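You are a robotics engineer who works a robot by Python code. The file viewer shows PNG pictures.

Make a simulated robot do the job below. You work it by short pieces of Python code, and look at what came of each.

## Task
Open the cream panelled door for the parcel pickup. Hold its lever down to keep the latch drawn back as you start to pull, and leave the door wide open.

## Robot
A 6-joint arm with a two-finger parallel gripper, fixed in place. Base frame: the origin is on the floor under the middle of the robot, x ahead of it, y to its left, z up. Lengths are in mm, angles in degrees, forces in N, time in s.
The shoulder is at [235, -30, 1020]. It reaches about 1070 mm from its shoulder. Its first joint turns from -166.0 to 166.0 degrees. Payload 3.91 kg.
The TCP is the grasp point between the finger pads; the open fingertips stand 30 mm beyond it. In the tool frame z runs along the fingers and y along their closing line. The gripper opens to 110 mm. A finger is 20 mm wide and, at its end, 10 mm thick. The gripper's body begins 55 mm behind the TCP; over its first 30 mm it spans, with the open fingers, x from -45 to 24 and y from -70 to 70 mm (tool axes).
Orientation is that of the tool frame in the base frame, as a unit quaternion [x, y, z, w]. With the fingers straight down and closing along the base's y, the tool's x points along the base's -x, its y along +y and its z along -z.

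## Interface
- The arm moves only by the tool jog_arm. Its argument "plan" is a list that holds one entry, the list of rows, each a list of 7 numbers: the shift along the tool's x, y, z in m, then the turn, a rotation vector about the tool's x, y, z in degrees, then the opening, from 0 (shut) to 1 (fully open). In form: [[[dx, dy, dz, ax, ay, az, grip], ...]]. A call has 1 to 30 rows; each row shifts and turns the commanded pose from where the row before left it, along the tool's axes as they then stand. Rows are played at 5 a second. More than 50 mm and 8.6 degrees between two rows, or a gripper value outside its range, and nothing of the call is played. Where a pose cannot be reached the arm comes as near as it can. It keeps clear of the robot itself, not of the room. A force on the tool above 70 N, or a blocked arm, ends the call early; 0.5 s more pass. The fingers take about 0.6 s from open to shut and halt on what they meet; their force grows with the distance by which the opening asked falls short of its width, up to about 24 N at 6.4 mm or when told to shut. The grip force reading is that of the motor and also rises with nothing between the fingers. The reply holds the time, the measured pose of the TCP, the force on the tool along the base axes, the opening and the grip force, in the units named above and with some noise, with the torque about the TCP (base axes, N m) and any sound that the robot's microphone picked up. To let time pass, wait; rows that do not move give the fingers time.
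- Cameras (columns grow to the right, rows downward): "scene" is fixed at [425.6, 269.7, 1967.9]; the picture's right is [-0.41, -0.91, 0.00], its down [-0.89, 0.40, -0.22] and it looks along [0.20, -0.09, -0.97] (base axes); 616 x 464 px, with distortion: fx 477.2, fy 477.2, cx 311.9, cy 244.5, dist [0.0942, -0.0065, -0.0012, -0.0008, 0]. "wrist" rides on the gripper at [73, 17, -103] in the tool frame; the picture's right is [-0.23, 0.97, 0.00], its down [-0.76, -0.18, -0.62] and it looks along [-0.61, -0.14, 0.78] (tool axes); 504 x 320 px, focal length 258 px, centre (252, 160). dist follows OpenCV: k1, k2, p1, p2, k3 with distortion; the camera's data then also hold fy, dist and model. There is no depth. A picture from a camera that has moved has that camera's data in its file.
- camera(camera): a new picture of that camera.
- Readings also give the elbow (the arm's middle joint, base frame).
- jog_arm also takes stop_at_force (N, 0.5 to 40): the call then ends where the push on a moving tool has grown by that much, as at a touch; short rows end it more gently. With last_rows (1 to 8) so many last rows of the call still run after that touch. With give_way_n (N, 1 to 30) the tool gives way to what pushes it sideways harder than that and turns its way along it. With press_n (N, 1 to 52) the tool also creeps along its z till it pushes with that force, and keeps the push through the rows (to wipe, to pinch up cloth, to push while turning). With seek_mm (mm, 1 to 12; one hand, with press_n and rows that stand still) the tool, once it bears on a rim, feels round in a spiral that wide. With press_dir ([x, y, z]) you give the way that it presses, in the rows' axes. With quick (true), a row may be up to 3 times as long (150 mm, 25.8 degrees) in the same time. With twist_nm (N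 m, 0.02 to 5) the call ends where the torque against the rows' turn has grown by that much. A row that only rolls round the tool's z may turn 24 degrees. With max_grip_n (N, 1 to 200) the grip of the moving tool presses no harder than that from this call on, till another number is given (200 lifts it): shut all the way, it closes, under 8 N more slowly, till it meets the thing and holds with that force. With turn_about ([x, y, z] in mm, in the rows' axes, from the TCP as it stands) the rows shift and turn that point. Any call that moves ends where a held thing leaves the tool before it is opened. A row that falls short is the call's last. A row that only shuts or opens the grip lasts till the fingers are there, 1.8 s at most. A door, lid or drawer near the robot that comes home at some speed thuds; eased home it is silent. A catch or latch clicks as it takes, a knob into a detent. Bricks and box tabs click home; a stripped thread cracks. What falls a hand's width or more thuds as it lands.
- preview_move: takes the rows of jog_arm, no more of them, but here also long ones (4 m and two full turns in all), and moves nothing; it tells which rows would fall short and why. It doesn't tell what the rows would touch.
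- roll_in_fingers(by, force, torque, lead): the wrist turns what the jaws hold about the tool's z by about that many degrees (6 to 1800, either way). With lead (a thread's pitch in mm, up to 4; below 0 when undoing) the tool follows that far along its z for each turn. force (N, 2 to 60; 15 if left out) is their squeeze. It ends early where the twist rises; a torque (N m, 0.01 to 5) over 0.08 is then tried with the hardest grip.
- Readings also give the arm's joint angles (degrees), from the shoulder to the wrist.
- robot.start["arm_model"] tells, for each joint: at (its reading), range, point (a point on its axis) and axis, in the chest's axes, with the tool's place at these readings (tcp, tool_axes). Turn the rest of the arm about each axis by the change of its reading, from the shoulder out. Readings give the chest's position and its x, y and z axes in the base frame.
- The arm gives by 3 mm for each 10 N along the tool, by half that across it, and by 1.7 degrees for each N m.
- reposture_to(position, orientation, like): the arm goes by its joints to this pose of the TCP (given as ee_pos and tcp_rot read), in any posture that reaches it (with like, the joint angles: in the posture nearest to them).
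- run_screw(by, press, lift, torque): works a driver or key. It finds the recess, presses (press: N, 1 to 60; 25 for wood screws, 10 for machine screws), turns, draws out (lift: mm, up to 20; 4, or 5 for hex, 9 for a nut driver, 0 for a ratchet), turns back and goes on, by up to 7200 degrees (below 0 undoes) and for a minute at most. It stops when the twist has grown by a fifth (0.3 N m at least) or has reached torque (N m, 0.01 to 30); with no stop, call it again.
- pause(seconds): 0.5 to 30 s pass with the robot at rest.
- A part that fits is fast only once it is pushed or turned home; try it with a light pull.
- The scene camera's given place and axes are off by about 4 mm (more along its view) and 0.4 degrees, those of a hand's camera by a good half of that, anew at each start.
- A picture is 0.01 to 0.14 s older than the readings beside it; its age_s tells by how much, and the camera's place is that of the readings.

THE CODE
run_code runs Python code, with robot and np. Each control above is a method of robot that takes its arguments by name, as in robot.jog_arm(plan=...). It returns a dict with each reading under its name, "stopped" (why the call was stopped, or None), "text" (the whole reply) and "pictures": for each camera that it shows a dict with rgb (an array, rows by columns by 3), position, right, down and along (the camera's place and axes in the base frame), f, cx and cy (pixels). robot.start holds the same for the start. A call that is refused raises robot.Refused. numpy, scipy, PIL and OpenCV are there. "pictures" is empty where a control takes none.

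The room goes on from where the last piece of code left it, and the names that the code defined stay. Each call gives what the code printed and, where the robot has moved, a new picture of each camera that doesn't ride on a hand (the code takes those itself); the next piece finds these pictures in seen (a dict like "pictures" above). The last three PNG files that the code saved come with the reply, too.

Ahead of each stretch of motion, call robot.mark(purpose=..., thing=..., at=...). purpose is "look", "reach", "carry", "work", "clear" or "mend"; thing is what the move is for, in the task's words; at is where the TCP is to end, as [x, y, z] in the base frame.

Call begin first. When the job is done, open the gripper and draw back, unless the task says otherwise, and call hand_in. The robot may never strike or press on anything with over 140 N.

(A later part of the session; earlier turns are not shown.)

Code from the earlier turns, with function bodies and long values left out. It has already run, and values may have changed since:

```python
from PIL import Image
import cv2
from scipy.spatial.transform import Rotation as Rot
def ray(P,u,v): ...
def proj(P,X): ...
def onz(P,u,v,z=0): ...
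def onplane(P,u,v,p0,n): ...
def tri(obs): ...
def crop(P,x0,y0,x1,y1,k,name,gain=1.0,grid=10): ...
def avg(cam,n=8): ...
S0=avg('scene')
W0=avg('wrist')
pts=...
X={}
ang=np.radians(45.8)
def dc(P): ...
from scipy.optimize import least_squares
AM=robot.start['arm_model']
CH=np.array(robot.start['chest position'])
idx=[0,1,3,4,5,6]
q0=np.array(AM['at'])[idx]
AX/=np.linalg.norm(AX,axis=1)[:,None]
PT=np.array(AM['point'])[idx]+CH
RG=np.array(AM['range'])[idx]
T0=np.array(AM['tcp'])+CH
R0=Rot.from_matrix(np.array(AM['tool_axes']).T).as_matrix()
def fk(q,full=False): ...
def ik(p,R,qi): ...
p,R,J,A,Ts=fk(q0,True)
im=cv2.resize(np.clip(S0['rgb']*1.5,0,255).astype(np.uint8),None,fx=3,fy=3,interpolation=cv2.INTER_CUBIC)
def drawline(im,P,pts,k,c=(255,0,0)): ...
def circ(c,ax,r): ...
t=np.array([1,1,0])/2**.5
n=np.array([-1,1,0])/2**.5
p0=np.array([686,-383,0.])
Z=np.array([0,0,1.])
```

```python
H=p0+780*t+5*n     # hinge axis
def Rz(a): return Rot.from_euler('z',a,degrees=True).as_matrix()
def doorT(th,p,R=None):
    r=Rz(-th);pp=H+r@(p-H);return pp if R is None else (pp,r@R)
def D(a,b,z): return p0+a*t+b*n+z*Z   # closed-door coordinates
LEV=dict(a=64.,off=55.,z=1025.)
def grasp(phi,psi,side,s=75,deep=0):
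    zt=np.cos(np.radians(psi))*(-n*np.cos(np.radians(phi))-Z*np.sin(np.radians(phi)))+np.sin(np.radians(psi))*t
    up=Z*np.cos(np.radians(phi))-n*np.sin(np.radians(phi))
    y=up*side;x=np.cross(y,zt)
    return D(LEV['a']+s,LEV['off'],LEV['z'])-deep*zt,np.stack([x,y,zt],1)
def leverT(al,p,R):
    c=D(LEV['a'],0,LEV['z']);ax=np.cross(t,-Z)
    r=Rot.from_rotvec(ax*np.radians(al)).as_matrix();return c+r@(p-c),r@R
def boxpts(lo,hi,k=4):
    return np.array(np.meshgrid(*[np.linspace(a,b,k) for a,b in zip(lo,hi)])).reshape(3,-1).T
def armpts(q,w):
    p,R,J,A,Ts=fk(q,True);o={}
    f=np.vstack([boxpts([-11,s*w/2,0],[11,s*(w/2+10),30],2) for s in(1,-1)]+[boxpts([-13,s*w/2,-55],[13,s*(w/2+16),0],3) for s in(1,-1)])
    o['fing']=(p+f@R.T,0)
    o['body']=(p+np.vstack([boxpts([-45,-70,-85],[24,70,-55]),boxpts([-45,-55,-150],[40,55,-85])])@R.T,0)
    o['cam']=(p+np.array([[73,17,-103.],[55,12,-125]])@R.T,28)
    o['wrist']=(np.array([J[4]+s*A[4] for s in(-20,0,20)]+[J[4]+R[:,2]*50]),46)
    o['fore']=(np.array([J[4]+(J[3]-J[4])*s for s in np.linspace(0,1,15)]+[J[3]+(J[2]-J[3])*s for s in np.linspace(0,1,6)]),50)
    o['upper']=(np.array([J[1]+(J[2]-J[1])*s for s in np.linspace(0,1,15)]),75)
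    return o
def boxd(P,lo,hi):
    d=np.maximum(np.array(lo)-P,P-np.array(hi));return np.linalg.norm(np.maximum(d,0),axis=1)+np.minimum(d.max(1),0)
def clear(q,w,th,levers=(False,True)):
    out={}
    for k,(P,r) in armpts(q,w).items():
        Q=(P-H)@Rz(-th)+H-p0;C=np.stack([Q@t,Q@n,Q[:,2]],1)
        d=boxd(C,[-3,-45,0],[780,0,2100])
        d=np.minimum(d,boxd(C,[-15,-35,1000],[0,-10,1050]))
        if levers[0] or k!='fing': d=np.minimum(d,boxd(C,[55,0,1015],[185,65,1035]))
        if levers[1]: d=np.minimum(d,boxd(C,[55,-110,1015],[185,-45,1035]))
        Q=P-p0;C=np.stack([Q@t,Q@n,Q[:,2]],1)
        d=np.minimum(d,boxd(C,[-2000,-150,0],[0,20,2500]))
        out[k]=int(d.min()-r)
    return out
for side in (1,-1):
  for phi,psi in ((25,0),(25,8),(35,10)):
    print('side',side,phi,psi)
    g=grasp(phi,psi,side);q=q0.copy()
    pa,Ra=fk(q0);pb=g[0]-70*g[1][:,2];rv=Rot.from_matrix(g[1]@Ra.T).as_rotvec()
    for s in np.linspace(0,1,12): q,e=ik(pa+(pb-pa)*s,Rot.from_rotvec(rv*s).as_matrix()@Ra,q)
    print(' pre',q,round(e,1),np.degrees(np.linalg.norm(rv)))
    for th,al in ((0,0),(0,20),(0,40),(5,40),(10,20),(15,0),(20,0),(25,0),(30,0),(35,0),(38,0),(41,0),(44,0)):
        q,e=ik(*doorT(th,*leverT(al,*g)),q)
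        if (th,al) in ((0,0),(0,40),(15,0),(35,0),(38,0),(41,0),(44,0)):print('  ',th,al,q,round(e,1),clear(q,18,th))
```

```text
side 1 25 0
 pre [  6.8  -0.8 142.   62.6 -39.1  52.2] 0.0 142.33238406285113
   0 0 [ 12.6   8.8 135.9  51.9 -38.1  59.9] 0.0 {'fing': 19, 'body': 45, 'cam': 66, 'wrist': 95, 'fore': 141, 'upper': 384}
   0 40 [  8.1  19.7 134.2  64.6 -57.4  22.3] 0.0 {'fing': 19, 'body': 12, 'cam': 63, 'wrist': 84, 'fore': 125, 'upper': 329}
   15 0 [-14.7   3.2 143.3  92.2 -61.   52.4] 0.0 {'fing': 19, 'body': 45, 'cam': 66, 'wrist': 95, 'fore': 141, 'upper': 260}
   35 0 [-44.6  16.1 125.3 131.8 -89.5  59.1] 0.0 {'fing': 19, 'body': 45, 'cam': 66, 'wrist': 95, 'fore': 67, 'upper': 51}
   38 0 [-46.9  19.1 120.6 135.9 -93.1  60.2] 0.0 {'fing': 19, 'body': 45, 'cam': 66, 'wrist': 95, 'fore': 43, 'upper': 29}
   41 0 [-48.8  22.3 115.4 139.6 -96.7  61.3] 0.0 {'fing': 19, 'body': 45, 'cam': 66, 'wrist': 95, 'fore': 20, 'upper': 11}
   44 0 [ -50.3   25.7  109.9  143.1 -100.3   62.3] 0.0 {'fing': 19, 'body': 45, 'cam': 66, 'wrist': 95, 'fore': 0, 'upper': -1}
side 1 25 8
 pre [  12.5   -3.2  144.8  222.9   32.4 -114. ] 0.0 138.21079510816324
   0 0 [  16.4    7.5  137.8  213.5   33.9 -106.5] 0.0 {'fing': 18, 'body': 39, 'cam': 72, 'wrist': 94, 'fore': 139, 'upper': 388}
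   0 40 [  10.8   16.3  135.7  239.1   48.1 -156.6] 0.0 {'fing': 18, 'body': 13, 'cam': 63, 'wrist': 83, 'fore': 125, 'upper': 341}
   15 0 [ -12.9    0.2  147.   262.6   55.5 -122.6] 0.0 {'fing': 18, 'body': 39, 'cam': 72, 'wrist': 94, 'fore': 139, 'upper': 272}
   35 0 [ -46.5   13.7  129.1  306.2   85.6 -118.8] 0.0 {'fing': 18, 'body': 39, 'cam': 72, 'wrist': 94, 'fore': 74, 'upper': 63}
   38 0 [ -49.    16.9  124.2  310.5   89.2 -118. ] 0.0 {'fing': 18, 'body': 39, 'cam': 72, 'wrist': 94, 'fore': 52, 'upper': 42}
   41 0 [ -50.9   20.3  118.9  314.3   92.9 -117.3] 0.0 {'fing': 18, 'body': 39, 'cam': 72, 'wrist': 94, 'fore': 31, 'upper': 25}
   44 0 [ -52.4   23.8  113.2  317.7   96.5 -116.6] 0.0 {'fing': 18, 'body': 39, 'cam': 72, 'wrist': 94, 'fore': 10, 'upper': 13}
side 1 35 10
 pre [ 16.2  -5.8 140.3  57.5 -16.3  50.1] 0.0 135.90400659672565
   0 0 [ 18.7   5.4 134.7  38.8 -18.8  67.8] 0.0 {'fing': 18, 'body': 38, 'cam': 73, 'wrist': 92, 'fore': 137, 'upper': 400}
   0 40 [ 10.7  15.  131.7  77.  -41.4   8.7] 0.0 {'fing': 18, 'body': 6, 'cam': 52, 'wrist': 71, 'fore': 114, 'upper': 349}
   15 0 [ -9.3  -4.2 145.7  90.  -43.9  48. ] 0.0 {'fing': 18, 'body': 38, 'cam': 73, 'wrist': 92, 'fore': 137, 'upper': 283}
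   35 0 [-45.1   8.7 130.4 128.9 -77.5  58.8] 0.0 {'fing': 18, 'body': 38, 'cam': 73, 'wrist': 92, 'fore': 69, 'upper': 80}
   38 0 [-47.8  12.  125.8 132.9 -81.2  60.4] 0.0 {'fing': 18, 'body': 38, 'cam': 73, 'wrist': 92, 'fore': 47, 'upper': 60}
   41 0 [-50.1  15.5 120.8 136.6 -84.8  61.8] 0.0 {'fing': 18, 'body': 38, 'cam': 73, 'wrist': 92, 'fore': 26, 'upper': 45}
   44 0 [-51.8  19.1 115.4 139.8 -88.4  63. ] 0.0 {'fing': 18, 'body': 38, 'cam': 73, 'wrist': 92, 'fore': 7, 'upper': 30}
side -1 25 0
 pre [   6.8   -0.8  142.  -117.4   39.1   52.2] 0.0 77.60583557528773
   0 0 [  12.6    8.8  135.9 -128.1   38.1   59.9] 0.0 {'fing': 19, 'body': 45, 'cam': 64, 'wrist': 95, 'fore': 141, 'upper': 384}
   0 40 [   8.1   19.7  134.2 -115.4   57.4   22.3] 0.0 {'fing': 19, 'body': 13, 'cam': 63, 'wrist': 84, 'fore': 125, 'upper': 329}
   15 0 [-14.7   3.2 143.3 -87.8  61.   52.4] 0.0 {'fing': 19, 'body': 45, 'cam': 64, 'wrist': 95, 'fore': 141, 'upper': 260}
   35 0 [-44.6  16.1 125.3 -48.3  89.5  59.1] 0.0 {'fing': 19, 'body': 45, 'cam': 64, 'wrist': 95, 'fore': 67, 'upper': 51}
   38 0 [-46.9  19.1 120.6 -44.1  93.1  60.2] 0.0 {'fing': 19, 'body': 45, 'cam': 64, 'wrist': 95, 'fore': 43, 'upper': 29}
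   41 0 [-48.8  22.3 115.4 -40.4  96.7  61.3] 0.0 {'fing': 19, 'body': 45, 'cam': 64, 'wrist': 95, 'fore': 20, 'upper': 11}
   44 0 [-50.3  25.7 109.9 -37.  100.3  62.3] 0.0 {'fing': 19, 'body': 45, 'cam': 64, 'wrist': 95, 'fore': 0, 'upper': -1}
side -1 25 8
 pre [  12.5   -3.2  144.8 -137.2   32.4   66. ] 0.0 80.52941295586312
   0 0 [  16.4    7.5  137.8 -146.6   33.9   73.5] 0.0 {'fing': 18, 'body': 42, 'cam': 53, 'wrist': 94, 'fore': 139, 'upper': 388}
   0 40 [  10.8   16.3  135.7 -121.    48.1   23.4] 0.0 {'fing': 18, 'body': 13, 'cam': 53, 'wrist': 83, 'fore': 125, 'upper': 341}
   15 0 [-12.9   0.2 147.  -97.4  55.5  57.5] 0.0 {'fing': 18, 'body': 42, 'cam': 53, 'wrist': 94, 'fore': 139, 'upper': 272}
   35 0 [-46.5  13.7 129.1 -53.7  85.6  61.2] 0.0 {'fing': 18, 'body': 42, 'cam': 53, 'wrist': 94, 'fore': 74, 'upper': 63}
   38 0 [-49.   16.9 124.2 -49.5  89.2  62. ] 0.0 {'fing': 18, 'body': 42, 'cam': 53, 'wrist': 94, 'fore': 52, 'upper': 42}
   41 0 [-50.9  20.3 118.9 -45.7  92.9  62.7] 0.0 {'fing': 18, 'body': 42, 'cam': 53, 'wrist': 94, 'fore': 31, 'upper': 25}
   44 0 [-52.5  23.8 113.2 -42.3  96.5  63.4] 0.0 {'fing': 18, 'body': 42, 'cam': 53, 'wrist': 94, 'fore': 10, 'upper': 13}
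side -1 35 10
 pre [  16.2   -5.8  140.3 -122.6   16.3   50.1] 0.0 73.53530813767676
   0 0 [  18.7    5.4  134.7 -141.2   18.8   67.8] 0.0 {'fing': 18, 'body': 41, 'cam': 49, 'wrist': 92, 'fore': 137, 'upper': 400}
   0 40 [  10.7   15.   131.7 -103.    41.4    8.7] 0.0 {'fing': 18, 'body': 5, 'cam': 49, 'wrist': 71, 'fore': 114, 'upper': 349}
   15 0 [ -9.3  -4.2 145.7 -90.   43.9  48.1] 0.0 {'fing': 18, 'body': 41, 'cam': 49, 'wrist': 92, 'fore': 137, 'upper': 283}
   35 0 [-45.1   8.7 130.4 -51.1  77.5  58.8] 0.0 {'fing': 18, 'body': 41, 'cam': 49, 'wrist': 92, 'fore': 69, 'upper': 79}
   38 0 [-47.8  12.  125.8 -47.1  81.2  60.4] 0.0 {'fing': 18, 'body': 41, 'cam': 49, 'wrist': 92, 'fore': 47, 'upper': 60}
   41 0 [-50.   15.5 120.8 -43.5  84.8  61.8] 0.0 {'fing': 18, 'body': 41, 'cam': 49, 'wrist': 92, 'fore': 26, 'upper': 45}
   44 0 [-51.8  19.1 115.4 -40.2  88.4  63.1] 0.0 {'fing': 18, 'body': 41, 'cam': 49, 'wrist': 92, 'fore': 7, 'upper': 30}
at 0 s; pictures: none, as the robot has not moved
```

```python
def pose(r): return np.array(r['ee_pos'],float),Rot.from_quat(r['tcp_rot']).as_matrix()
def rows_from(start,poses,grips):
    p,R=start;rows=[]
    if np.isscalar(grips): grips=[grips]*len(poses)
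    for (a,B),g in zip(poses,grips):
        rows.append([float(v) for v in np.r_[R.T@(a-p)/1000,Rot.from_matrix(R.T@B).as_rotvec(degrees=True),g]]);p,R=a,B
    return rows
def stats(rows):
    a=np.array(rows);return len(a),np.linalg.norm(a[:,:3],axis=1)*1000,np.linalg.norm(a[:,3:6],axis=1)
def ease(N,k=0.25):
    x=(np.arange(N)+.5)/N;v=np.minimum(1,np.minimum(x,1-x)/k);v=np.sin(v*np.pi/2);return np.cumsum(v)/v.sum()
def qof(r): return np.array(r['joint angles'])[idx]
def show(r):
    print({k:r[k] for k in r if k not in('pictures','text','chest axes','chest position')})
G=grasp(25,0,-1);pre=(G[0]-70*G[1][:,2],G[1])
qpre,e=ik(*pre,np.array([6.8,-.8,142,-117,39,52]))
cur=pose(robot.start)
ss=ease(15);qs=[q0+(qpre-q0)*s for s in ss]
err=cur[0]-fk(q0)[0]
P1=[(fk(q)[0]+err*(1-s),fk(q)[1]) for q,s in zip(qs,ss)]
gr=[1+(0.5-1)*s for s in ss]
rows=rows_from(cur,P1,gr);print(stats(rows))
for q,g,P in zip(qs,gr,P1): print(P[0],q,clear(q,g*110,0,(True,False)))
print(robot.preview_move(plan=[rows])['text'])
```

```text
(15, array([ 6.6, 17.7, 24.1, 24.8, 22.2, 20.2, 19.1, 19.1, 20.2, 22. , 24.3, 26.6, 25.2, 18.1,  6.6]), array([1.9, 5.3, 7.5, 8.3, 8. , 7.7, 7.5, 7.4, 7.3, 7.3, 7.3, 7.3, 6.4, 4.4, 1.6]))
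[ 537.5 -144.9 1133.2] [ 19.6 -18.6 127.8  -2.   70.8 -18.6] {'fing': 174, 'body': 180, 'cam': 278, 'wrist': 208, 'fore': 217, 'upper': 444}
[ 536.2 -160.4 1124.8] [ 19.  -17.7 128.5  -7.6  69.2 -15.2] {'fing': 167, 'body': 171, 'cam': 274, 'wrist': 207, 'fore': 216, 'upper': 444}
[ 536.3 -182.5 1115.2] [ 18.1 -16.4 129.5 -15.9  67.  -10.1] {'fing': 159, 'body': 158, 'cam': 267, 'wrist': 206, 'fore': 217, 'upper': 444}
[ 539.7 -206.  1107.8] [ 17.  -15.  130.7 -25.4  64.4  -4.3] {'fing': 151, 'body': 145, 'cam': 258, 'wrist': 206, 'fore': 218, 'upper': 444}
[ 546.8 -226.6 1103.5] [ 16.  -13.5 131.9 -34.9  61.7   1.6] {'fing': 138, 'body': 133, 'cam': 249, 'wrist': 203, 'fore': 220, 'upper': 444}
[ 557.9 -243.3 1101.3] [ 14.9 -12.  133.  -44.4  59.1   7.4] {'fing': 118, 'body': 123, 'cam': 241, 'wrist': 200, 'fore': 223, 'upper': 444}
[ 572.6 -255.5 1100.1] [ 13.9 -10.6 134.2 -54.   56.5  13.2] {'fing': 99, 'body': 117, 'cam': 227, 'wrist': 199, 'fore': 225, 'upper': 444}
[ 590.3 -262.6 1099. ] [ 12.8  -9.1 135.4 -63.5  53.9  19.1] {'fing': 82, 'body': 116, 'cam': 211, 'wrist': 198, 'fore': 228, 'upper': 444}
[ 610.3 -264.1 1096.8] [ 11.7  -7.6 136.6 -73.   51.3  24.9] {'fing': 68, 'body': 118, 'cam': 194, 'wrist': 189, 'fore': 230, 'upper': 444}
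[ 631.5 -260.  1092.9] [ 10.7  -6.2 137.7 -82.6  48.7  30.8] {'fing': 50, 'body': 115, 'cam': 178, 'wrist': 181, 'fore': 223, 'upper': 444}
[ 652.8 -250.3 1086.5] [  9.6  -4.7 138.9 -92.1  46.1  36.6] {'fing': 39, 'body': 109, 'cam': 163, 'wrist': 174, 'fore': 218, 'upper': 443}
[ 672.9 -235.5 1077.2] [   8.6   -3.2  140.1 -101.6   43.5   42.5] {'fing': 33, 'body': 107, 'cam': 149, 'wrist': 169, 'fore': 214, 'upper': 443}
[ 688.4 -218.9 1066.5] [   7.7   -2.   141.1 -109.9   41.2   47.5] {'fing': 33, 'body': 109, 'cam': 139, 'wrist': 166, 'fore': 212, 'upper': 442}
[ 697.6 -205.9 1057.9] [   7.    -1.1  141.8 -115.5   39.7   51. ] {'fing': 36, 'body': 113, 'cam': 134, 'wrist': 165, 'fore': 211, 'upper': 441}
[ 700.5 -201.  1054.6] [   6.8   -0.8  142.  -117.4   39.1   52.2] {'fing': 35, 'body': 113, 'cam': 133, 'wrist': 165, 'fore': 211, 'upper': 441}
every row is in reach
at 0 s; pictures: scene
```

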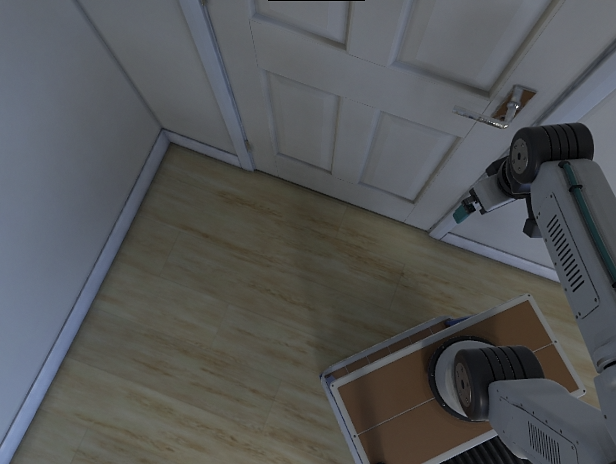

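```python
def slerp(Ra,Rb,s): return Rot.from_rotvec(Rot.from_matrix(Rb@Ra.T).as_rotvec()*s).as_matrix()@Ra
ss=ease(14)
P1=[(cur[0]+(pre[0]-cur[0])*s,slerp(cur[1],pre[1],s)) for s in ss]
gr=[1+(0.5-1)*s for s in ss]
rows=rows_from(cur,P1,gr);print(stats(rows))
q=q0.copy();ok=True
for g,P in zip(gr,P1):
    q,e=ik(*P,q);c=clear(q,g*110,0,(True,False));print(P[0],q,c)
    ok&=bool(np.all(q>RG[:,0]+1.5)&np.all(q<RG[:,1]-1.5)) and min(c.values())>25
pv=robot.preview_move(plan=[rows])['text'];print(pv,ok)
if ok and 'every row is in reach' in pv:
    robot.mark(purpose='reach',thing='lever of the cream panelled door',at=[float(v) for v in G[0]])
    r=robot.jog_arm(plan=[rows]);show(r);cmd=P1[-1]
    print(pose(r)[0]-cmd[0],Rot.from_matrix(pose(r)[1]@cmd[1].T).as_rotvec(degrees=True))
    W1=avg('wrist');S1=avg('scene')
    crop(W1,0,0,504,320,2,'a.png',1.6,20);crop(S1,420,60,570,200,7,'b.png',1.6)
```

```text
(14, array([ 3.7, 10.4, 15.1, 16.7, 16.7, 16.7, 16.7, 16.7, 16.7, 16.7, 16.7, 15.1, 10.4,  3.7]), array([1.5, 4.2, 6.1, 6.8, 6.8, 6.8, 6.8, 6.8, 6.8, 6.8, 6.8, 6.1, 4.2, 1.5]))
[ 541.2 -140.5 1135. ] [ 19.3 -18.4 127.5  -1.1  70.2 -19.7] {'fing': 171, 'body': 181, 'cam': 277, 'wrist': 208, 'fore': 217, 'upper': 444}
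[ 550.1 -143.8 1130.6] [ 17.7 -18.2 128.   -4.   67.1 -19.1] {'fing': 161, 'body': 178, 'cam': 275, 'wrist': 213, 'fore': 223, 'upper': 444}
[ 562.8 -148.7 1124.1] [ 15.5 -17.7 128.8  -8.6  62.6 -18. ] {'fing': 147, 'body': 176, 'cam': 273, 'wrist': 220, 'fore': 231, 'upper': 444}
[ 576.9 -154.  1117. ] [ 13.2 -17.1 130.  -14.3  57.6 -16.2] {'fing': 133, 'body': 173, 'cam': 269, 'wrist': 228, 'fore': 240, 'upper': 444}
[ 591.1 -159.4 1109.9] [ 11.3 -16.3 131.3 -20.8  52.6 -13.6] {'fing': 120, 'body': 166, 'cam': 265, 'wrist': 234, 'fore': 247, 'upper': 444}
[ 605.2 -164.8 1102.7] [  9.6 -15.4 132.7 -28.2  47.8  -9.9] {'fing': 108, 'body': 161, 'cam': 250, 'wrist': 234, 'fore': 252, 'upper': 444}
[ 619.3 -170.1 1095.6] [  8.1 -14.2 134.3 -37.1  43.2  -4.9] {'fing': 97, 'body': 156, 'cam': 234, 'wrist': 234, 'fore': 257, 'upper': 444}
[ 633.5 -175.5 1088.5] [  7.1 -12.7 135.9 -47.7  39.2   1.8] {'fing': 86, 'body': 153, 'cam': 218, 'wrist': 230, 'fore': 260, 'upper': 444}
[ 647.6 -180.9 1081.3] [  6.3 -11.  137.4 -60.4  36.1  10.6] {'fing': 76, 'body': 149, 'cam': 201, 'wrist': 218, 'fore': 262, 'upper': 444}
[ 661.7 -186.2 1074.2] [  5.9  -8.8 138.9 -75.1  34.3  21.4] {'fing': 65, 'body': 146, 'cam': 183, 'wrist': 205, 'fore': 250, 'upper': 444}
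[ 675.8 -191.6 1067. ] [  5.9  -6.3 140.3 -91.1  34.3  33.3] {'fing': 53, 'body': 134, 'cam': 165, 'wrist': 191, 'fore': 237, 'upper': 444}
[ 688.6 -196.4 1060.6] [   6.3   -3.6  141.3 -105.2   36.1   43.7] {'fing': 43, 'body': 123, 'cam': 149, 'wrist': 178, 'fore': 224, 'upper': 443}
[ 697.4 -199.8 1056.2] [   6.7   -1.6  141.9 -114.4   38.2   50.1] {'fing': 37, 'body': 116, 'cam': 137, 'wrist': 169, 'fore': 215, 'upper': 442}
[ 700.5 -201.  1054.6] [   6.8   -0.8  142.  -117.4   39.1   52.2] {'fing': 35, 'body': 113, 'cam': 133, 'wrist': 165, 'fore': 211, 'upper': 441}
every row is in reach True
{'stopped': None, 'clock': 3.6, 'ee_pos': [699.3, -201.5, 1055.5], 'tcp_rot': [-0.323, 0.778, -0.497, 0.207], 'contact_force': [0.3, 1.1, 0.8], 'moment': [-0.02, 0.0, 0.02], 'gripper_width': 59.0, 'gripper_force': 0.1, 'joint angles': [6.8, -1.1, 0.0, 142.3, -117.8, 39.2, 52.4], 'elbow': [270.3, -33.8, 1452.9], "joints allow a turn about the tool's z of": [120.0, -220.0]}
[-1.2 -0.5  0.9] [-0.1 -0.2  0.1]
at 4 s; pictures: scene, a.png, b.png
```

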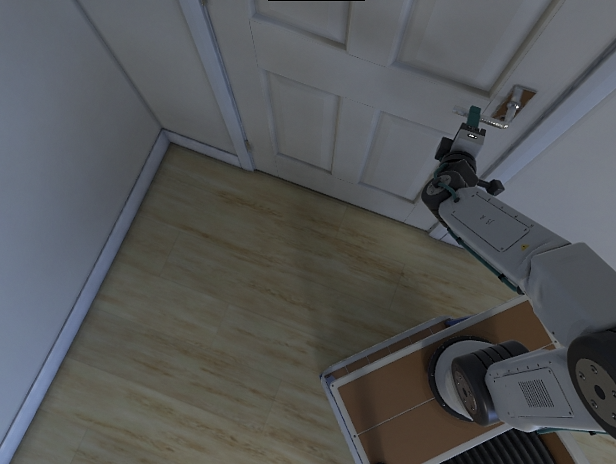

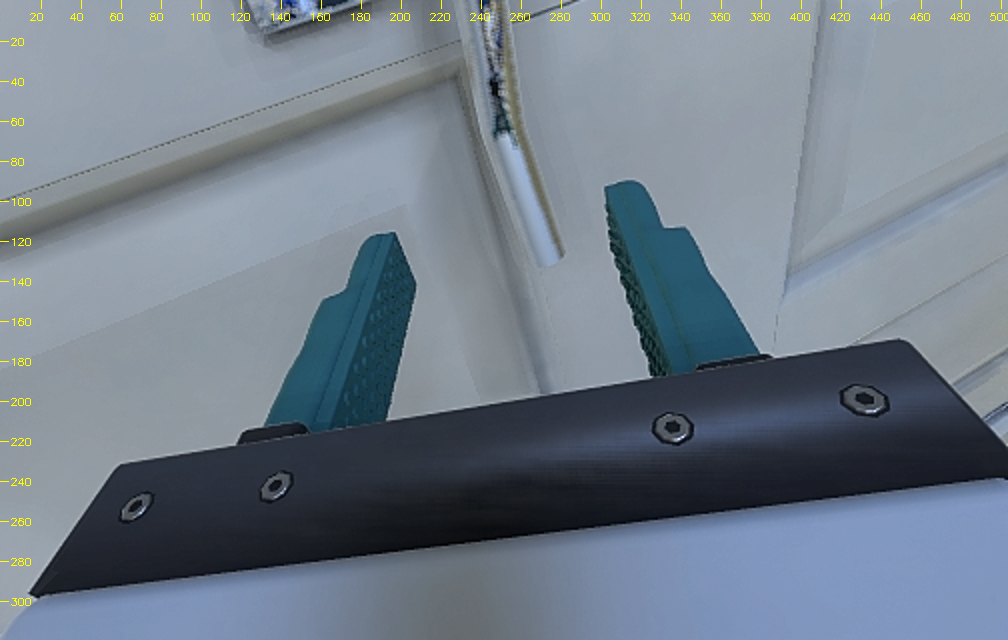

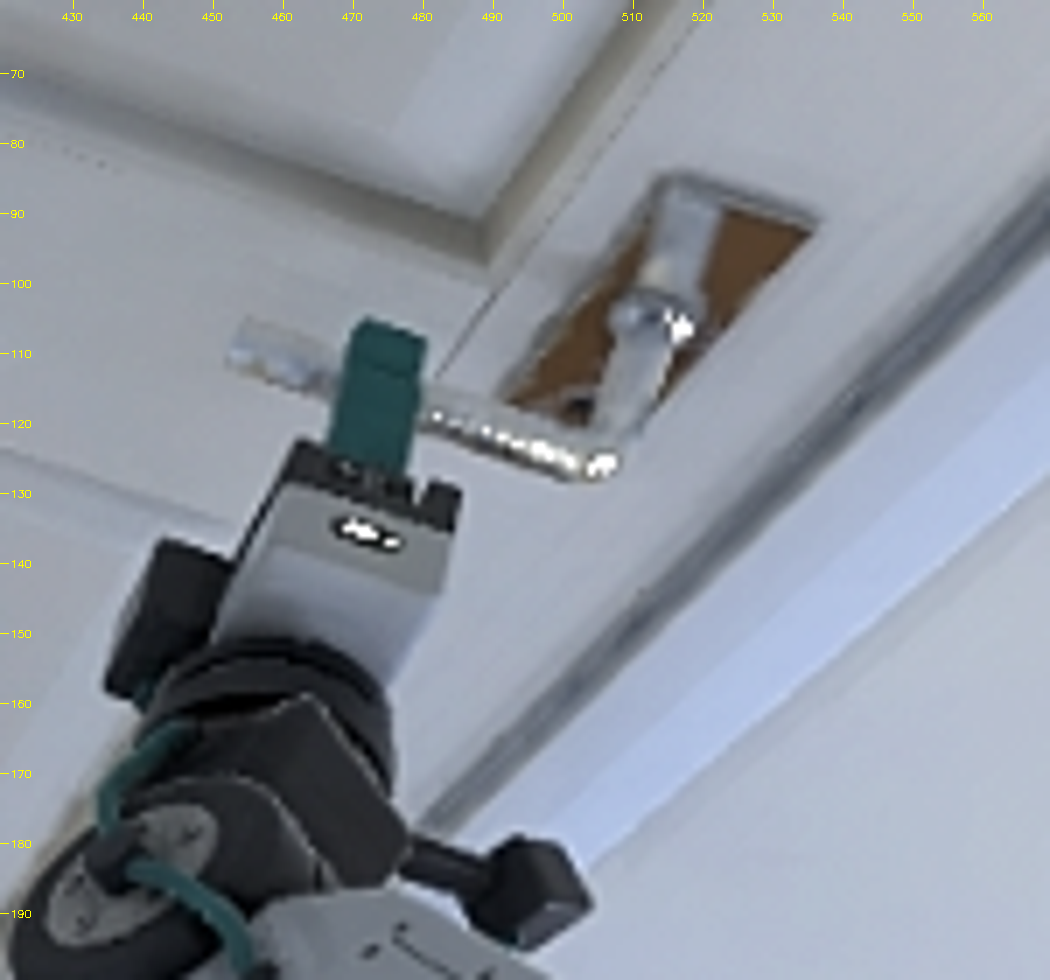

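```python
crop(W1,200,0,330,150,8,'a.png',1.6,10)
crop(W1,100,0,260,70,8,'b.png',1.6,10)
print('tip',[ (dc(x),e) for x,e in [tri([(S0,453.3,108.3),(W1,275.5,129))])]])
print('panel corner',[ (dc(x),e) for x,e in [tri([(S0,490.5,101),(W1,231,20))])]])
print('Rtop',[ (dc(x),e) for x,e in [tri([(W0,195,156),(S0,463.5,138))])]])
print('plate corner',[ (dc(x),e) for x,e in [tri([(S0,514,86),(W1,132,15))])]])
print(proj(W1,[D(a,55,1025) for a in(100,120,139,160,180)]))
Pc,Rc=pose(r)
print('fingertips in scene',proj(S1,[Pc+Rc@np.array([x,-y,30]) for x in(-10,10) for y in(29.5,39.5)]))
print('fingertips in wrist',proj(W1,[Pc+Rc@np.array([x,y,30]) for x in(-10,10) for y in(29.5,-29.5)]))
```

```text
Traceback (most recent call last):
  File "code9", line 4
    print('tip',[ (dc(x),e) for x,e in [tri([(S0,453.3,108.3),(W1,275.5,129))])]])
                                                                            ^
SyntaxError: closing parenthesis ')' does not match opening parenthesis '['
at 4 s; pictures: none, as the robot has not moved
```

```python
crop(W1,200,0,330,150,8,'a.png',1.6,10)
crop(W1,100,0,260,70,8,'b.png',1.6,10)
def T(nm,*obs):
    x,e=tri(obs);print(nm,x,dc(x),e);return x
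T('tip',(S0,453.3,108.3),(W1,275.5,129))
T('panel corner',(S0,490.5,101),(W1,231,20))
T('Rtop',(W0,195,156),(S0,463.5,138))
T('plate corner',(S0,514,86),(W1,132,15))
print(proj(W1,[D(a,55,1025) for a in(100,120,139,160,180)]))
Pc,Rc=pose(r)
print('fingertips in scene',proj(S1,[Pc+Rc@np.array([x,-y,30]) for x in(-10,10) for y in(29.5,39.5)]))
print('fingertips in wrist',proj(W1,[Pc+Rc@np.array([x,y,30]) for x in(-10,10) for y in(29.5,-29.5)]))
```

```text
tip [ 777.5 -221.2 1011.1] [ 179.1   49.7 1011.1] [0.9, 0.9]
panel corner [ 759.5 -308.5 1006.8] [ 104.7    0.7 1006.8] [4.3, 4.3]
Rtop [ 773.2 -323.7  789. ] [103.6 -19.8 789. ] [1.7, 1.7]
plate corner [ 743.5 -324.2 1075.9] [  82.3    0.9 1075.9] [4.8, 4.8]
[[237.1  34. ]
 [245.   65.7]
 [251.5  92. ]
 [257.8 117.4]
 [263.1 138.7]]
fingertips in scene [[471.8 111.4]
 [474.  107.3]
 [481.5 114.5]
 [483.7 110.5]]
fingertips in wrist [[301.9 124.3]
 [207.3 142.9]
 [297.9  93.2]
 [195.8 115.1]]
at 4 s; pictures: a.png, b.png
```

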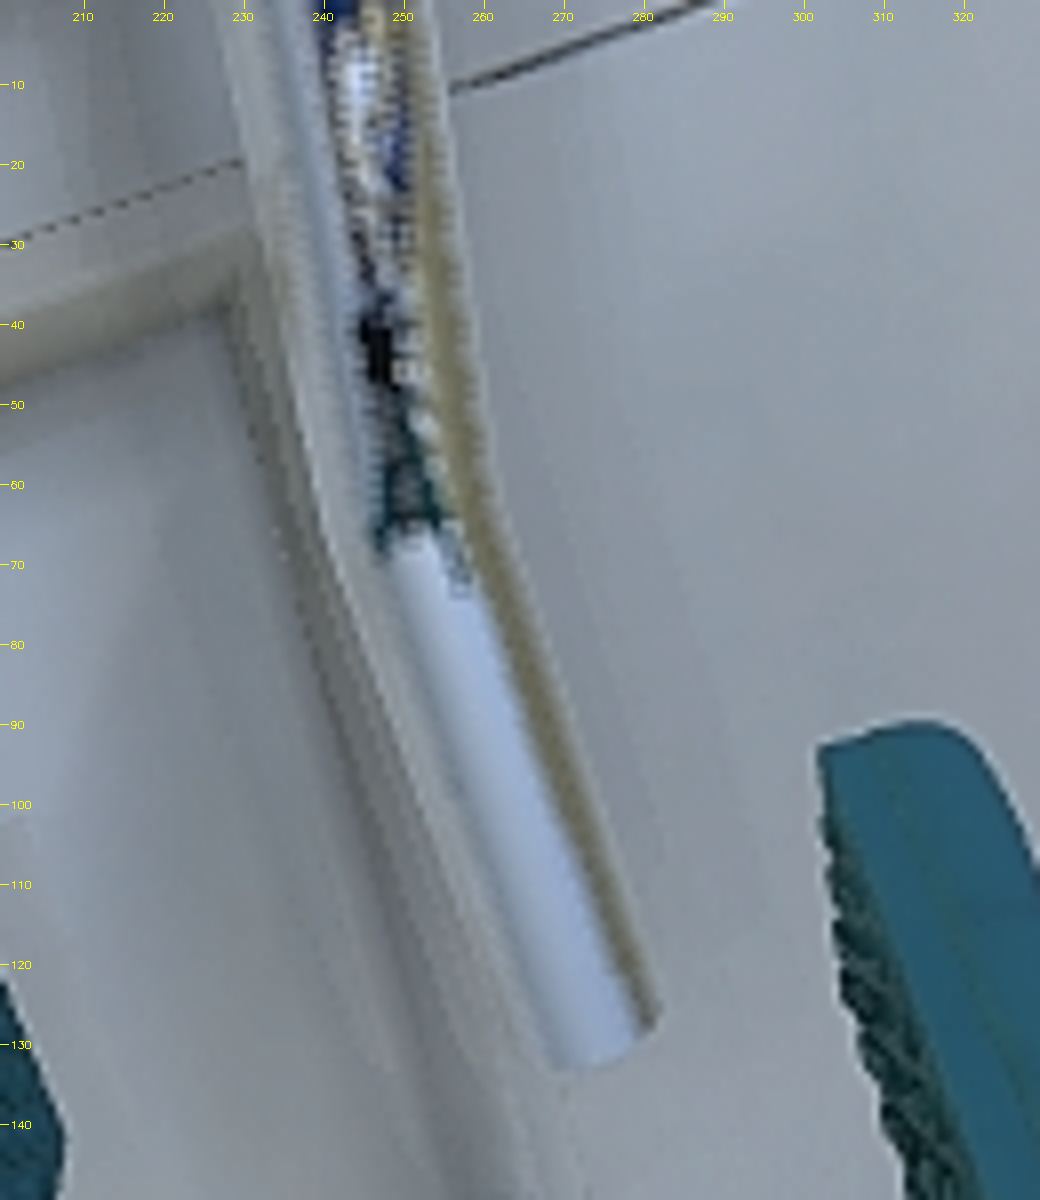

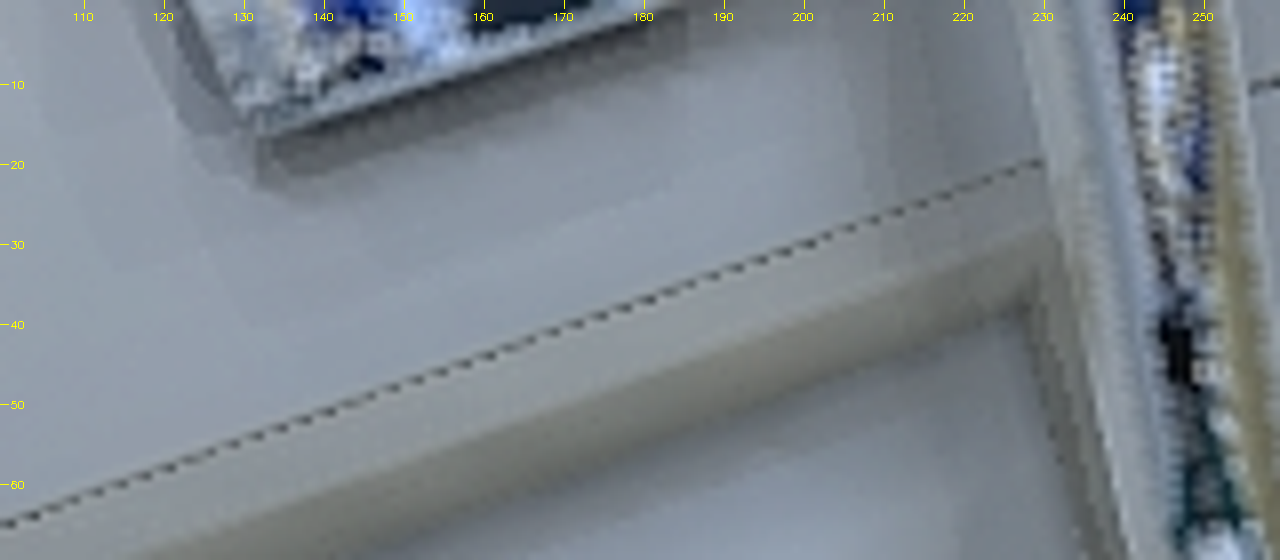

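```python
def adj(P,v,local=False):
    Q=dict(P);M=np.stack([P['right'],P['down'],P['along']],1)
    M2=M@Rot.from_rotvec(np.radians(v[3:6])).as_matrix()
    Q['position']=np.array(P['position'])+M@v[:3];Q['right'],Q['down'],Q['along']=M2.T;return Q
P0_,R0_=pose(robot.start)
def resid(x):
    S=adj(S0,x[:6]);A=adj(W0,x[6:12]);B=adj(W1,x[6:12]);o=x[12];yaw=np.radians(x[13])
    tt=Rz(x[13])@t;nn=Rz(x[13])@n
    def DD(a,b,z): return p0+a*tt+(b+o)*nn+z*Z
    R=[x[:3]/4,x[3:6]/.3,x[6:9]/2,x[9:12]/.2]
    def ob(P,X,uv,s=1.): R.append((proj(P,X)[0]-np.array(uv))/s)
    def line(P,X0,X1,uv,s=.7):
        a,b=proj(P,[X0,X1]);d=(b-a)/np.linalg.norm(b-a);w=np.array(uv)-a;R.append([(w[0]*d[1]-w[1]*d[0])/s])
    # fingers
    ob(S,Pc+Rc@np.array([-9,-39,28]),(471.6,105.3),1.2);ob(S,Pc+Rc@np.array([9,-39,28]),(480.6,108),1.2)
    ob(B,Pc+Rc@np.array([10,30,30]),(302,93),2.5);ob(B,Pc+Rc@np.array([10,-30,30]),(197,116),2.5);ob(B,Pc+Rc@np.array([-10,-30,30]),(207.5,141),2.5)
    sa,ztop,zb,kz,ka,tipa,tipb,tipz,pa,pb,pz=x[14:25]
    # stile joint line
    for P,uv,z in ((S,(403.5,222),10),(S,(463.5,138),800),(S,(490.5,101),1010),(S,(510,75),1130),(A,(225.5,46.5),10),(A,(195,156),800),(A,(180.5,210),950),(B,(101,65),1100),(B,(229,19.7),1010),(B,(286,0.5),960),(B,(4,99),1160)):
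        line(P,DD(sa,0,z-30),DD(sa,0,z+30),uv)
    ob(S,DD(sa,0,zb),(403.5,222));ob(A,DD(sa,0,zb),(225.5,46.5));R.append([(zb-8)/3])
    line(S,DD(720,0,zb),DD(780,0,zb),(256,168.6));line(A,DD(720,0,zb),DD(780,0,zb),(335,115.3))
    ob(S,DD(sa,0,ztop),(463.5,138));ob(A,DD(sa,0,ztop),(195,156))
    ob(S,DD(ka,pb,kz),(502.3,117.4),.7);ob(A,DD(ka,pb,kz),(155,200),.7)
    ob(S,DD(tipa,tipb,tipz),(453.3,108.3));ob(B,DD(tipa,tipb,tipz),(274,127),1.5)
    ob(S,DD(pa,pb,pz),(514,87),1.2);ob(B,DD(pa,pb,pz),(131,15),2);R.append([(pb-7)/3])
    return np.concatenate([np.ravel(a) for a in R])
x0=np.r_[np.zeros(14),104,800,8,965,62,180,52,1012,85,7,1076]
sol=least_squares(resid,x0);x=sol.x;print(x,np.sqrt(np.mean(sol.fun**2)));print(sol.fun)
print('sd',np.sqrt(np.diag(np.linalg.inv(sol.jac.T@sol.jac))))
SC=adj(S0,x[:6]);WA=adj(W0,x[6:12]);WB=adj(W1,x[6:12]);XC=x.copy()
print('boss',dc(onplane(SC,513.2,104.5,p0+(x[12]+x[23]+3)*n,n)))
for off in (x[12]+x[20],x[12]+x[20]+4):
    print('off',off)
    for uv in ((240,0),(244,30),(250,62),(262,96),(274,127)): print('  w',dc(onplane(WB,*uv,p0+off*n,n)))
    for uv in ((506,124),(492,120),(478,115.7),(465,112),(453.3,108.3)): print('  s',dc(onplane(SC,*uv,p0+off*n,n)))
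    print('  w0',dc(onplane(WA,154,214,p0+off*n,n)))
tt=Rz(x[13])@t;nn=Rz(x[13])@n
for off in (3,7):
    for P,uv in ((SC,(247.5,145)),(SC,(204,1)),(WA,(350,141.5))):
        y=onplane(P,*uv,p0+(off+x[12])*nn,nn);print(off,y,dc(y))
```

```text
[   1.5    2.1   -1.1   -0.2    0.2    0.1   -1.1   -0.3    0.3   -0.     0.2    0.1    2.4    0.1   99.9  817.2    8.2  965.2   56.6  172.4   53.9
 1014.7   77.5    6.6 1077.6] 0.42135312482424087
[ 0.4  0.5 -0.3 -0.7  0.6  0.3 -0.5 -0.2  0.2 -0.1  1.2  0.3 -0.1  0.  -0.4  0.1 -0.9  0.1 -0.6 -0.2 -0.2  1.  -0.2  0.3  0.  -0.7 -0.1 -0.6 -0.1
  0.2 -0.6  0.4  0.4 -0.2 -0.   0.1 -0.2  0.1 -0.1  0.1  0.2  0.   0.5  0.   0.6  0.2  0.5  0.1 -0.5  0.3 -0.3 -0.2  1.   0.   0.3  0.3 -0.1]
sd [2.9 3.  3.6 0.1 0.1 0.2 0.8 0.8 1.5 0.1 0.1 0.1 2.9 0.3 0.9 4.1 2.9 2.9 1.2 2.  3.  1.9 1.3 2.2 1.5]
boss [  58.2   12.  1026.1]
off 56.22607041424496
  w [  83.1   56.2 1019. ]
  w [  98.8   56.2 1020.8]
  w [ 118.3   56.2 1021.7]
  w [ 144.2   56.2 1018.6]
  w [ 173.    56.2 1014.3]
  s [  58.1   56.2 1020.8]
  s [  87.6   56.2 1019.1]
  s [ 117.8   56.2 1018.2]
  s [ 145.8   56.2 1016.3]
  s [ 171.7   56.2 1015.8]
  w0 [  56.9   56.2 1025.5]
off 60.22607041424496
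  w [  82.6   60.2 1020.6]
  w [  98.    60.2 1022.3]
  w [ 117.    60.2 1023.2]
  w [ 142.2   60.2 1020.2]
  w [ 170.3   60.2 1016. ]
  s [  59.5   60.2 1027.3]
  s [  88.9   60.2 1025.5]
  s [ 118.9   60.2 1024.7]
  s [ 146.7   60.2 1022.8]
  s [ 172.4   60.2 1022.3]
  w0 [  56.4   60.2 1028.5]
3 [1232.2  172.5  252.6] [779.    6.6 252.6]
3 [1230.3  170.6 1010.4] [ 776.3    6.6 1010.4]
3 [1227.2  167.5  254.1] [771.9   6.6 254.1]
7 [1227.1  173.1  263.3] [775.8  10.6 263.3]
7 [1225.2  171.2 1016.4] [ 773.2   10.6 1016.4]
7 [1218.1  164.   265.8] [763.   10.6 265.8]
at 4 s; pictures: none, as the robot has not moved
```

```python
p0=p0+2.4*n            # door face
H=D(777,4.5,0)
LEV=dict(a=57.,off=54.5,z=1021.5)
g0=grasp(25,0,-1)
Rg=leverT(7.5,*g0)[1]
G=(D(140,54.5,1019.3),Rg)
print(G[0],H,[ (Rg.T@v).round(2) for v in (t,n,Z)])
ss=ease(6,0.4)
P2=[]
for s in ss:
    lat=min(1,s*1.8)    # line up sideways early
    d=G[0]-cmd[0];dz=(d@Rg[:,2])*Rg[:,2]
    P2.append((cmd[0]+dz*s+(d-dz)*lat,slerp(cmd[1],Rg,lat)))
gr=[0.5+(0.36-0.5)*s for s in ss]
rows=rows_from(cmd,P2+[G],gr+[0.0]);print(stats(rows))
q=qof(r)
for g,P in zip(gr,P2):
    q,e=ik(*P,q);print(P[0],q,clear(q,g*110,0))
print(robot.preview_move(plan=[rows])['text'])
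robot.mark(purpose='reach',thing='lever of the cream panelled door',at=[float(v) for v in G[0]])
r=robot.jog_arm(plan=[rows]);show(r);cmd=G
print(pose(r)[0]-cmd[0],Rot.from_matrix(pose(r)[1]@cmd[1].T).as_rotvec(degrees=True))
W2=avg('wrist',3);S2=avg('scene',3)
crop(W2,0,0,504,320,2,'a.png',1.6,20);crop(S2,420,60,570,200,7,'b.png',1.6)
```

```text
[ 744.8 -243.8 1019.3] [1230.5  171.3    0. ] [array([-1. , -0.1, -0.1]), array([ 0. ,  0.4, -0.9]), array([ 0.1, -0.9, -0.4])]
(7, array([ 5.4, 13.9, 16.7, 16.4, 13.6,  5.3,  0. ]), array([1. , 2.6, 3.1, 0.7, 0. , 0. , 0. ]))
[ 703.9 -203.9 1051.6] [   7.     0.1  141.5 -117.6   39.5   51.6] {'fing': 68, 'body': 105, 'cam': 126, 'wrist': 158, 'fore': 204, 'upper': 438}
[ 712.8 -211.3 1043.9] [   7.6    2.6  140.2 -118.1   40.4   49.9] {'fing': 57, 'body': 90, 'cam': 113, 'wrist': 144, 'fore': 190, 'upper': 423}
[ 723.4 -220.3 1034.6] [   8.2    5.4  138.6 -118.4   41.6   47.8] {'fing': 44, 'body': 72, 'cam': 99, 'wrist': 128, 'fore': 174, 'upper': 406}
[ 733.4 -230.9 1027.2] [   9.4    7.7  137.1 -120.3   41.5   48.5] {'fing': 30, 'body': 55, 'cam': 83, 'wrist': 111, 'fore': 157, 'upper': 391}
[ 741.6 -240.2 1021.5] [  10.5    9.4  135.9 -122.1   41.2   49.7] {'fing': 19, 'body': 42, 'cam': 69, 'wrist': 98, 'fore': 144, 'upper': 379}
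[ 744.8 -243.8 1019.3] [  11.    10.1  135.4 -122.8   41.1   50.1] {'fing': 14, 'body': 37, 'cam': 64, 'wrist': 92, 'fore': 138, 'upper': 375}
every row is in reach
{'stopped': None, 'clock': 6.5, 'ee_pos': [742.9, -244.2, 1018.8], 'tcp_rot': [-0.349, 0.766, -0.517, 0.158], 'contact_force': [0.2, 0.4, -1.5], 'moment': [0.23, -0.51, 0.05], 'gripper_width': 15.6, 'gripper_force': 24.4, 'joint angles': [10.8, 9.9, 0.0, 135.6, -122.7, 41.4, 50.9], 'elbow': [349.0, -53.2, 1436.1], "joints allow a turn about the tool's z of": [120.0, -220.0]}
[-1.9 -0.4 -0.5] [ 0.3 -0.6 -0.3]
at 7 s; pictures: scene, a.png, b.png
```

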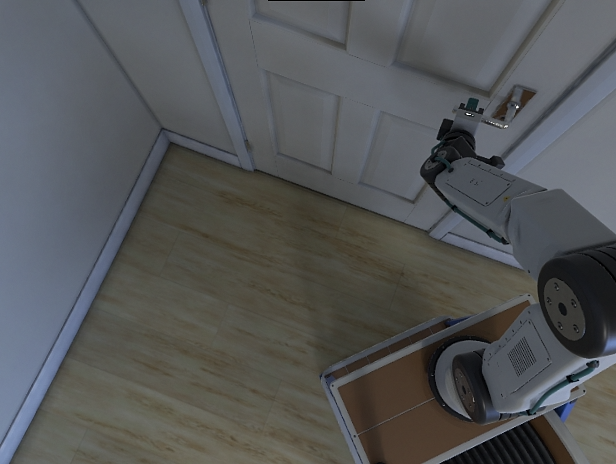

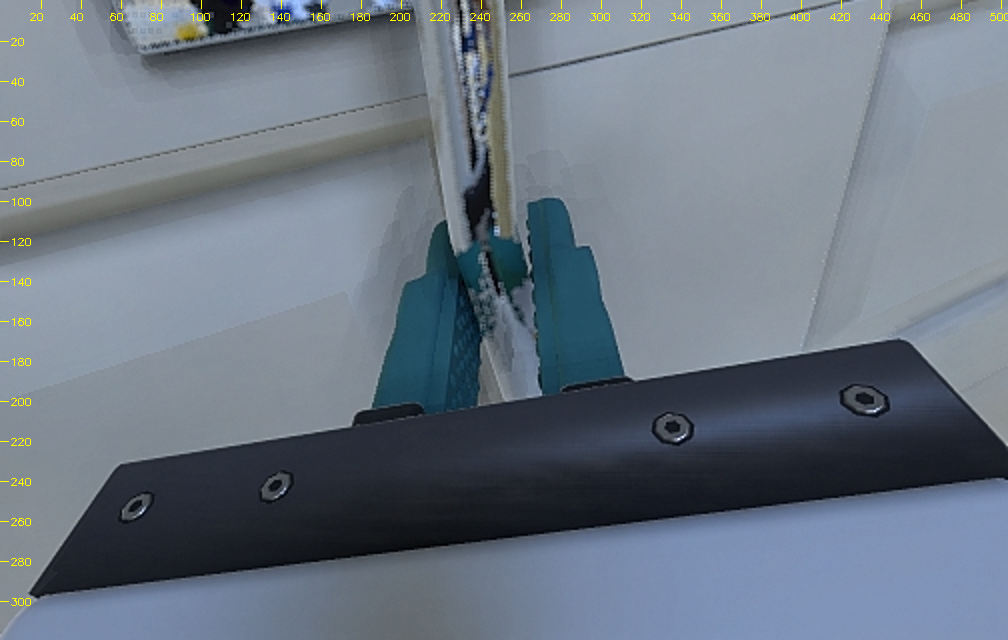

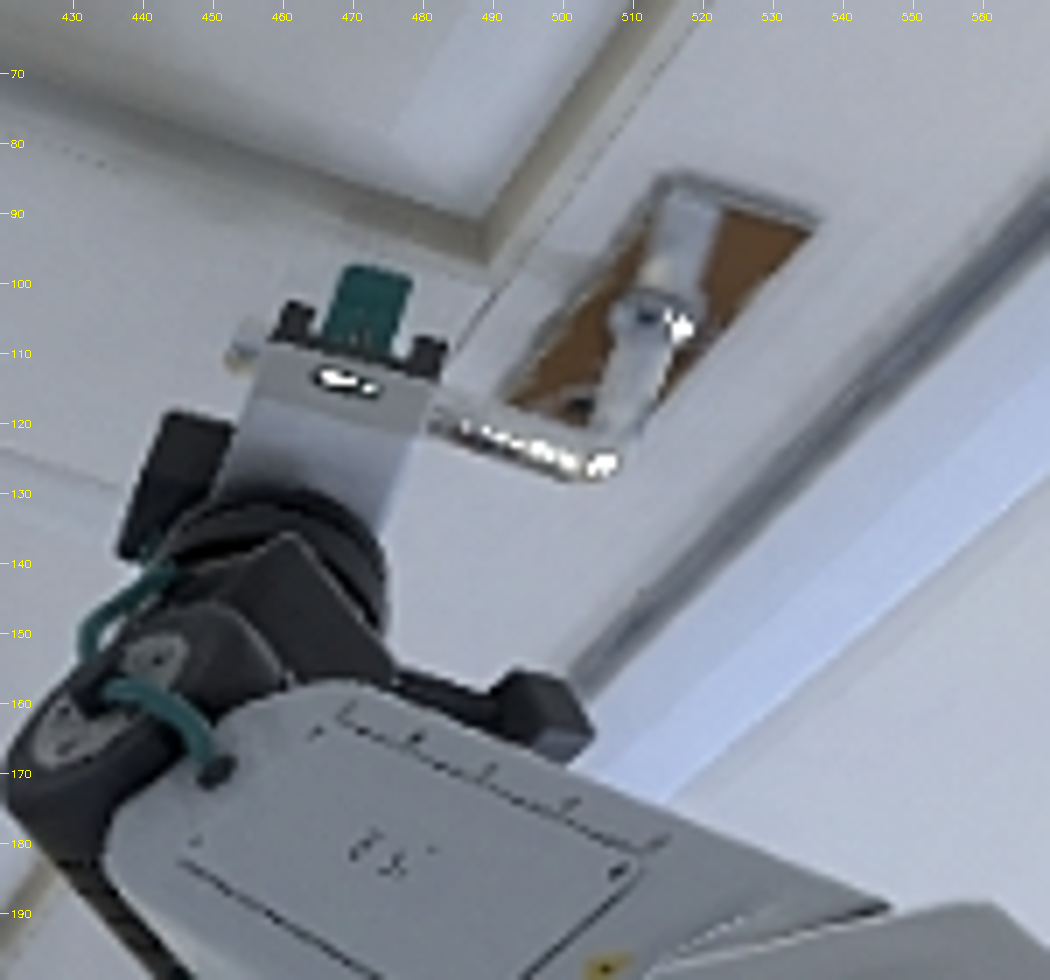

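```python
def st(th,al): return doorT(th,*leverT(al,*G))
def rep(r,th,al):
    p,R=pose(r);c=st(th,al);F=np.array(r['contact_force']);M=np.array(r['moment'])
    rr=Rz(-th);tt,nn=rr@t,rr@n
    sp=doorT(th,D(LEV['a'],LEV['off'],LEV['z']))
    ax=np.cross(tt,-Z)
    print('th,al',th,al,'dpos(t,n,z)',np.array([(p-c[0])@tt,(p-c[0])@nn,(p-c[0])[2]]),'drot',Rot.from_matrix(R@c[1].T).as_rotvec(degrees=True),
      'F(t,n,z)',np.array([F@tt,F@nn,F[2]]),'spindle torque %.2f'%((np.cross((p-sp)/1000,F)+M)@ax),'w',r['gripper_width'],'stopped',r['stopped'])
rep(r,0,0)
als=24*ease(6,0.35)
rows=rows_from(cmd,[st(0,a) for a in als],0.0);print(stats(rows))
robot.mark(purpose='work',thing='lever of the cream panelled door',at=[float(v) for v in st(0,40)[0]])
r=robot.jog_arm(plan=[rows]);print(r['text']);cmd=st(0,24);rep(r,0,24)
W3=avg('wrist',2);S3=avg('scene',3)
crop(W3,0,0,504,320,2,'a.png',1.6,20);crop(S3,420,60,570,200,7,'b.png',1.6)
```

```text
th,al 0 0 dpos(t,n,z) [-1.6  1.  -0.5] drot [ 0.3 -0.6 -0.3] F(t,n,z) [ 0.4  0.1 -1.5] spindle torque -0.40 w 15.6 stopped None
(6, array([2.8, 6.9, 7.7, 7.7, 6.9, 2.8]), array([1.9, 4.8, 5.3, 5.3, 4.8, 1.9]))
clock: 8.1
ee_pos: [739.9, -248.7, 987.5]
tcp_rot: [-0.44, 0.697, -0.566, -0.013]
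contact_force: [3.9, 3.6, -0.1]
moment: [0.14, -0.26, -0.27]
gripper_width: 16.1
gripper_force: 23.7
joint angles: [7.7, 17.1, 0.0, 134.4, -115.2, 53.5, 28.9]
elbow: [399.0, -53.8, 1419.3]
joints allow a turn about the tool's z of: [140.0, -200.0]
chest position: [235.0, 0.5, 1019.9]
chest axes: [[1.0, 0.0001, -0.0003], [-0.0001, 1.0, -0.0001], [0.0003, 0.0001, 1.0]]
th,al 0 24 dpos(t,n,z) [ 1.1 -0.   1.8] drot [ 0.2 -0.4 -0.5] F(t,n,z) [ 5.3 -0.2 -0.1] spindle torque -0.46 w 16.1 stopped None
at 8 s; pictures: scene, a.png, b.png
```

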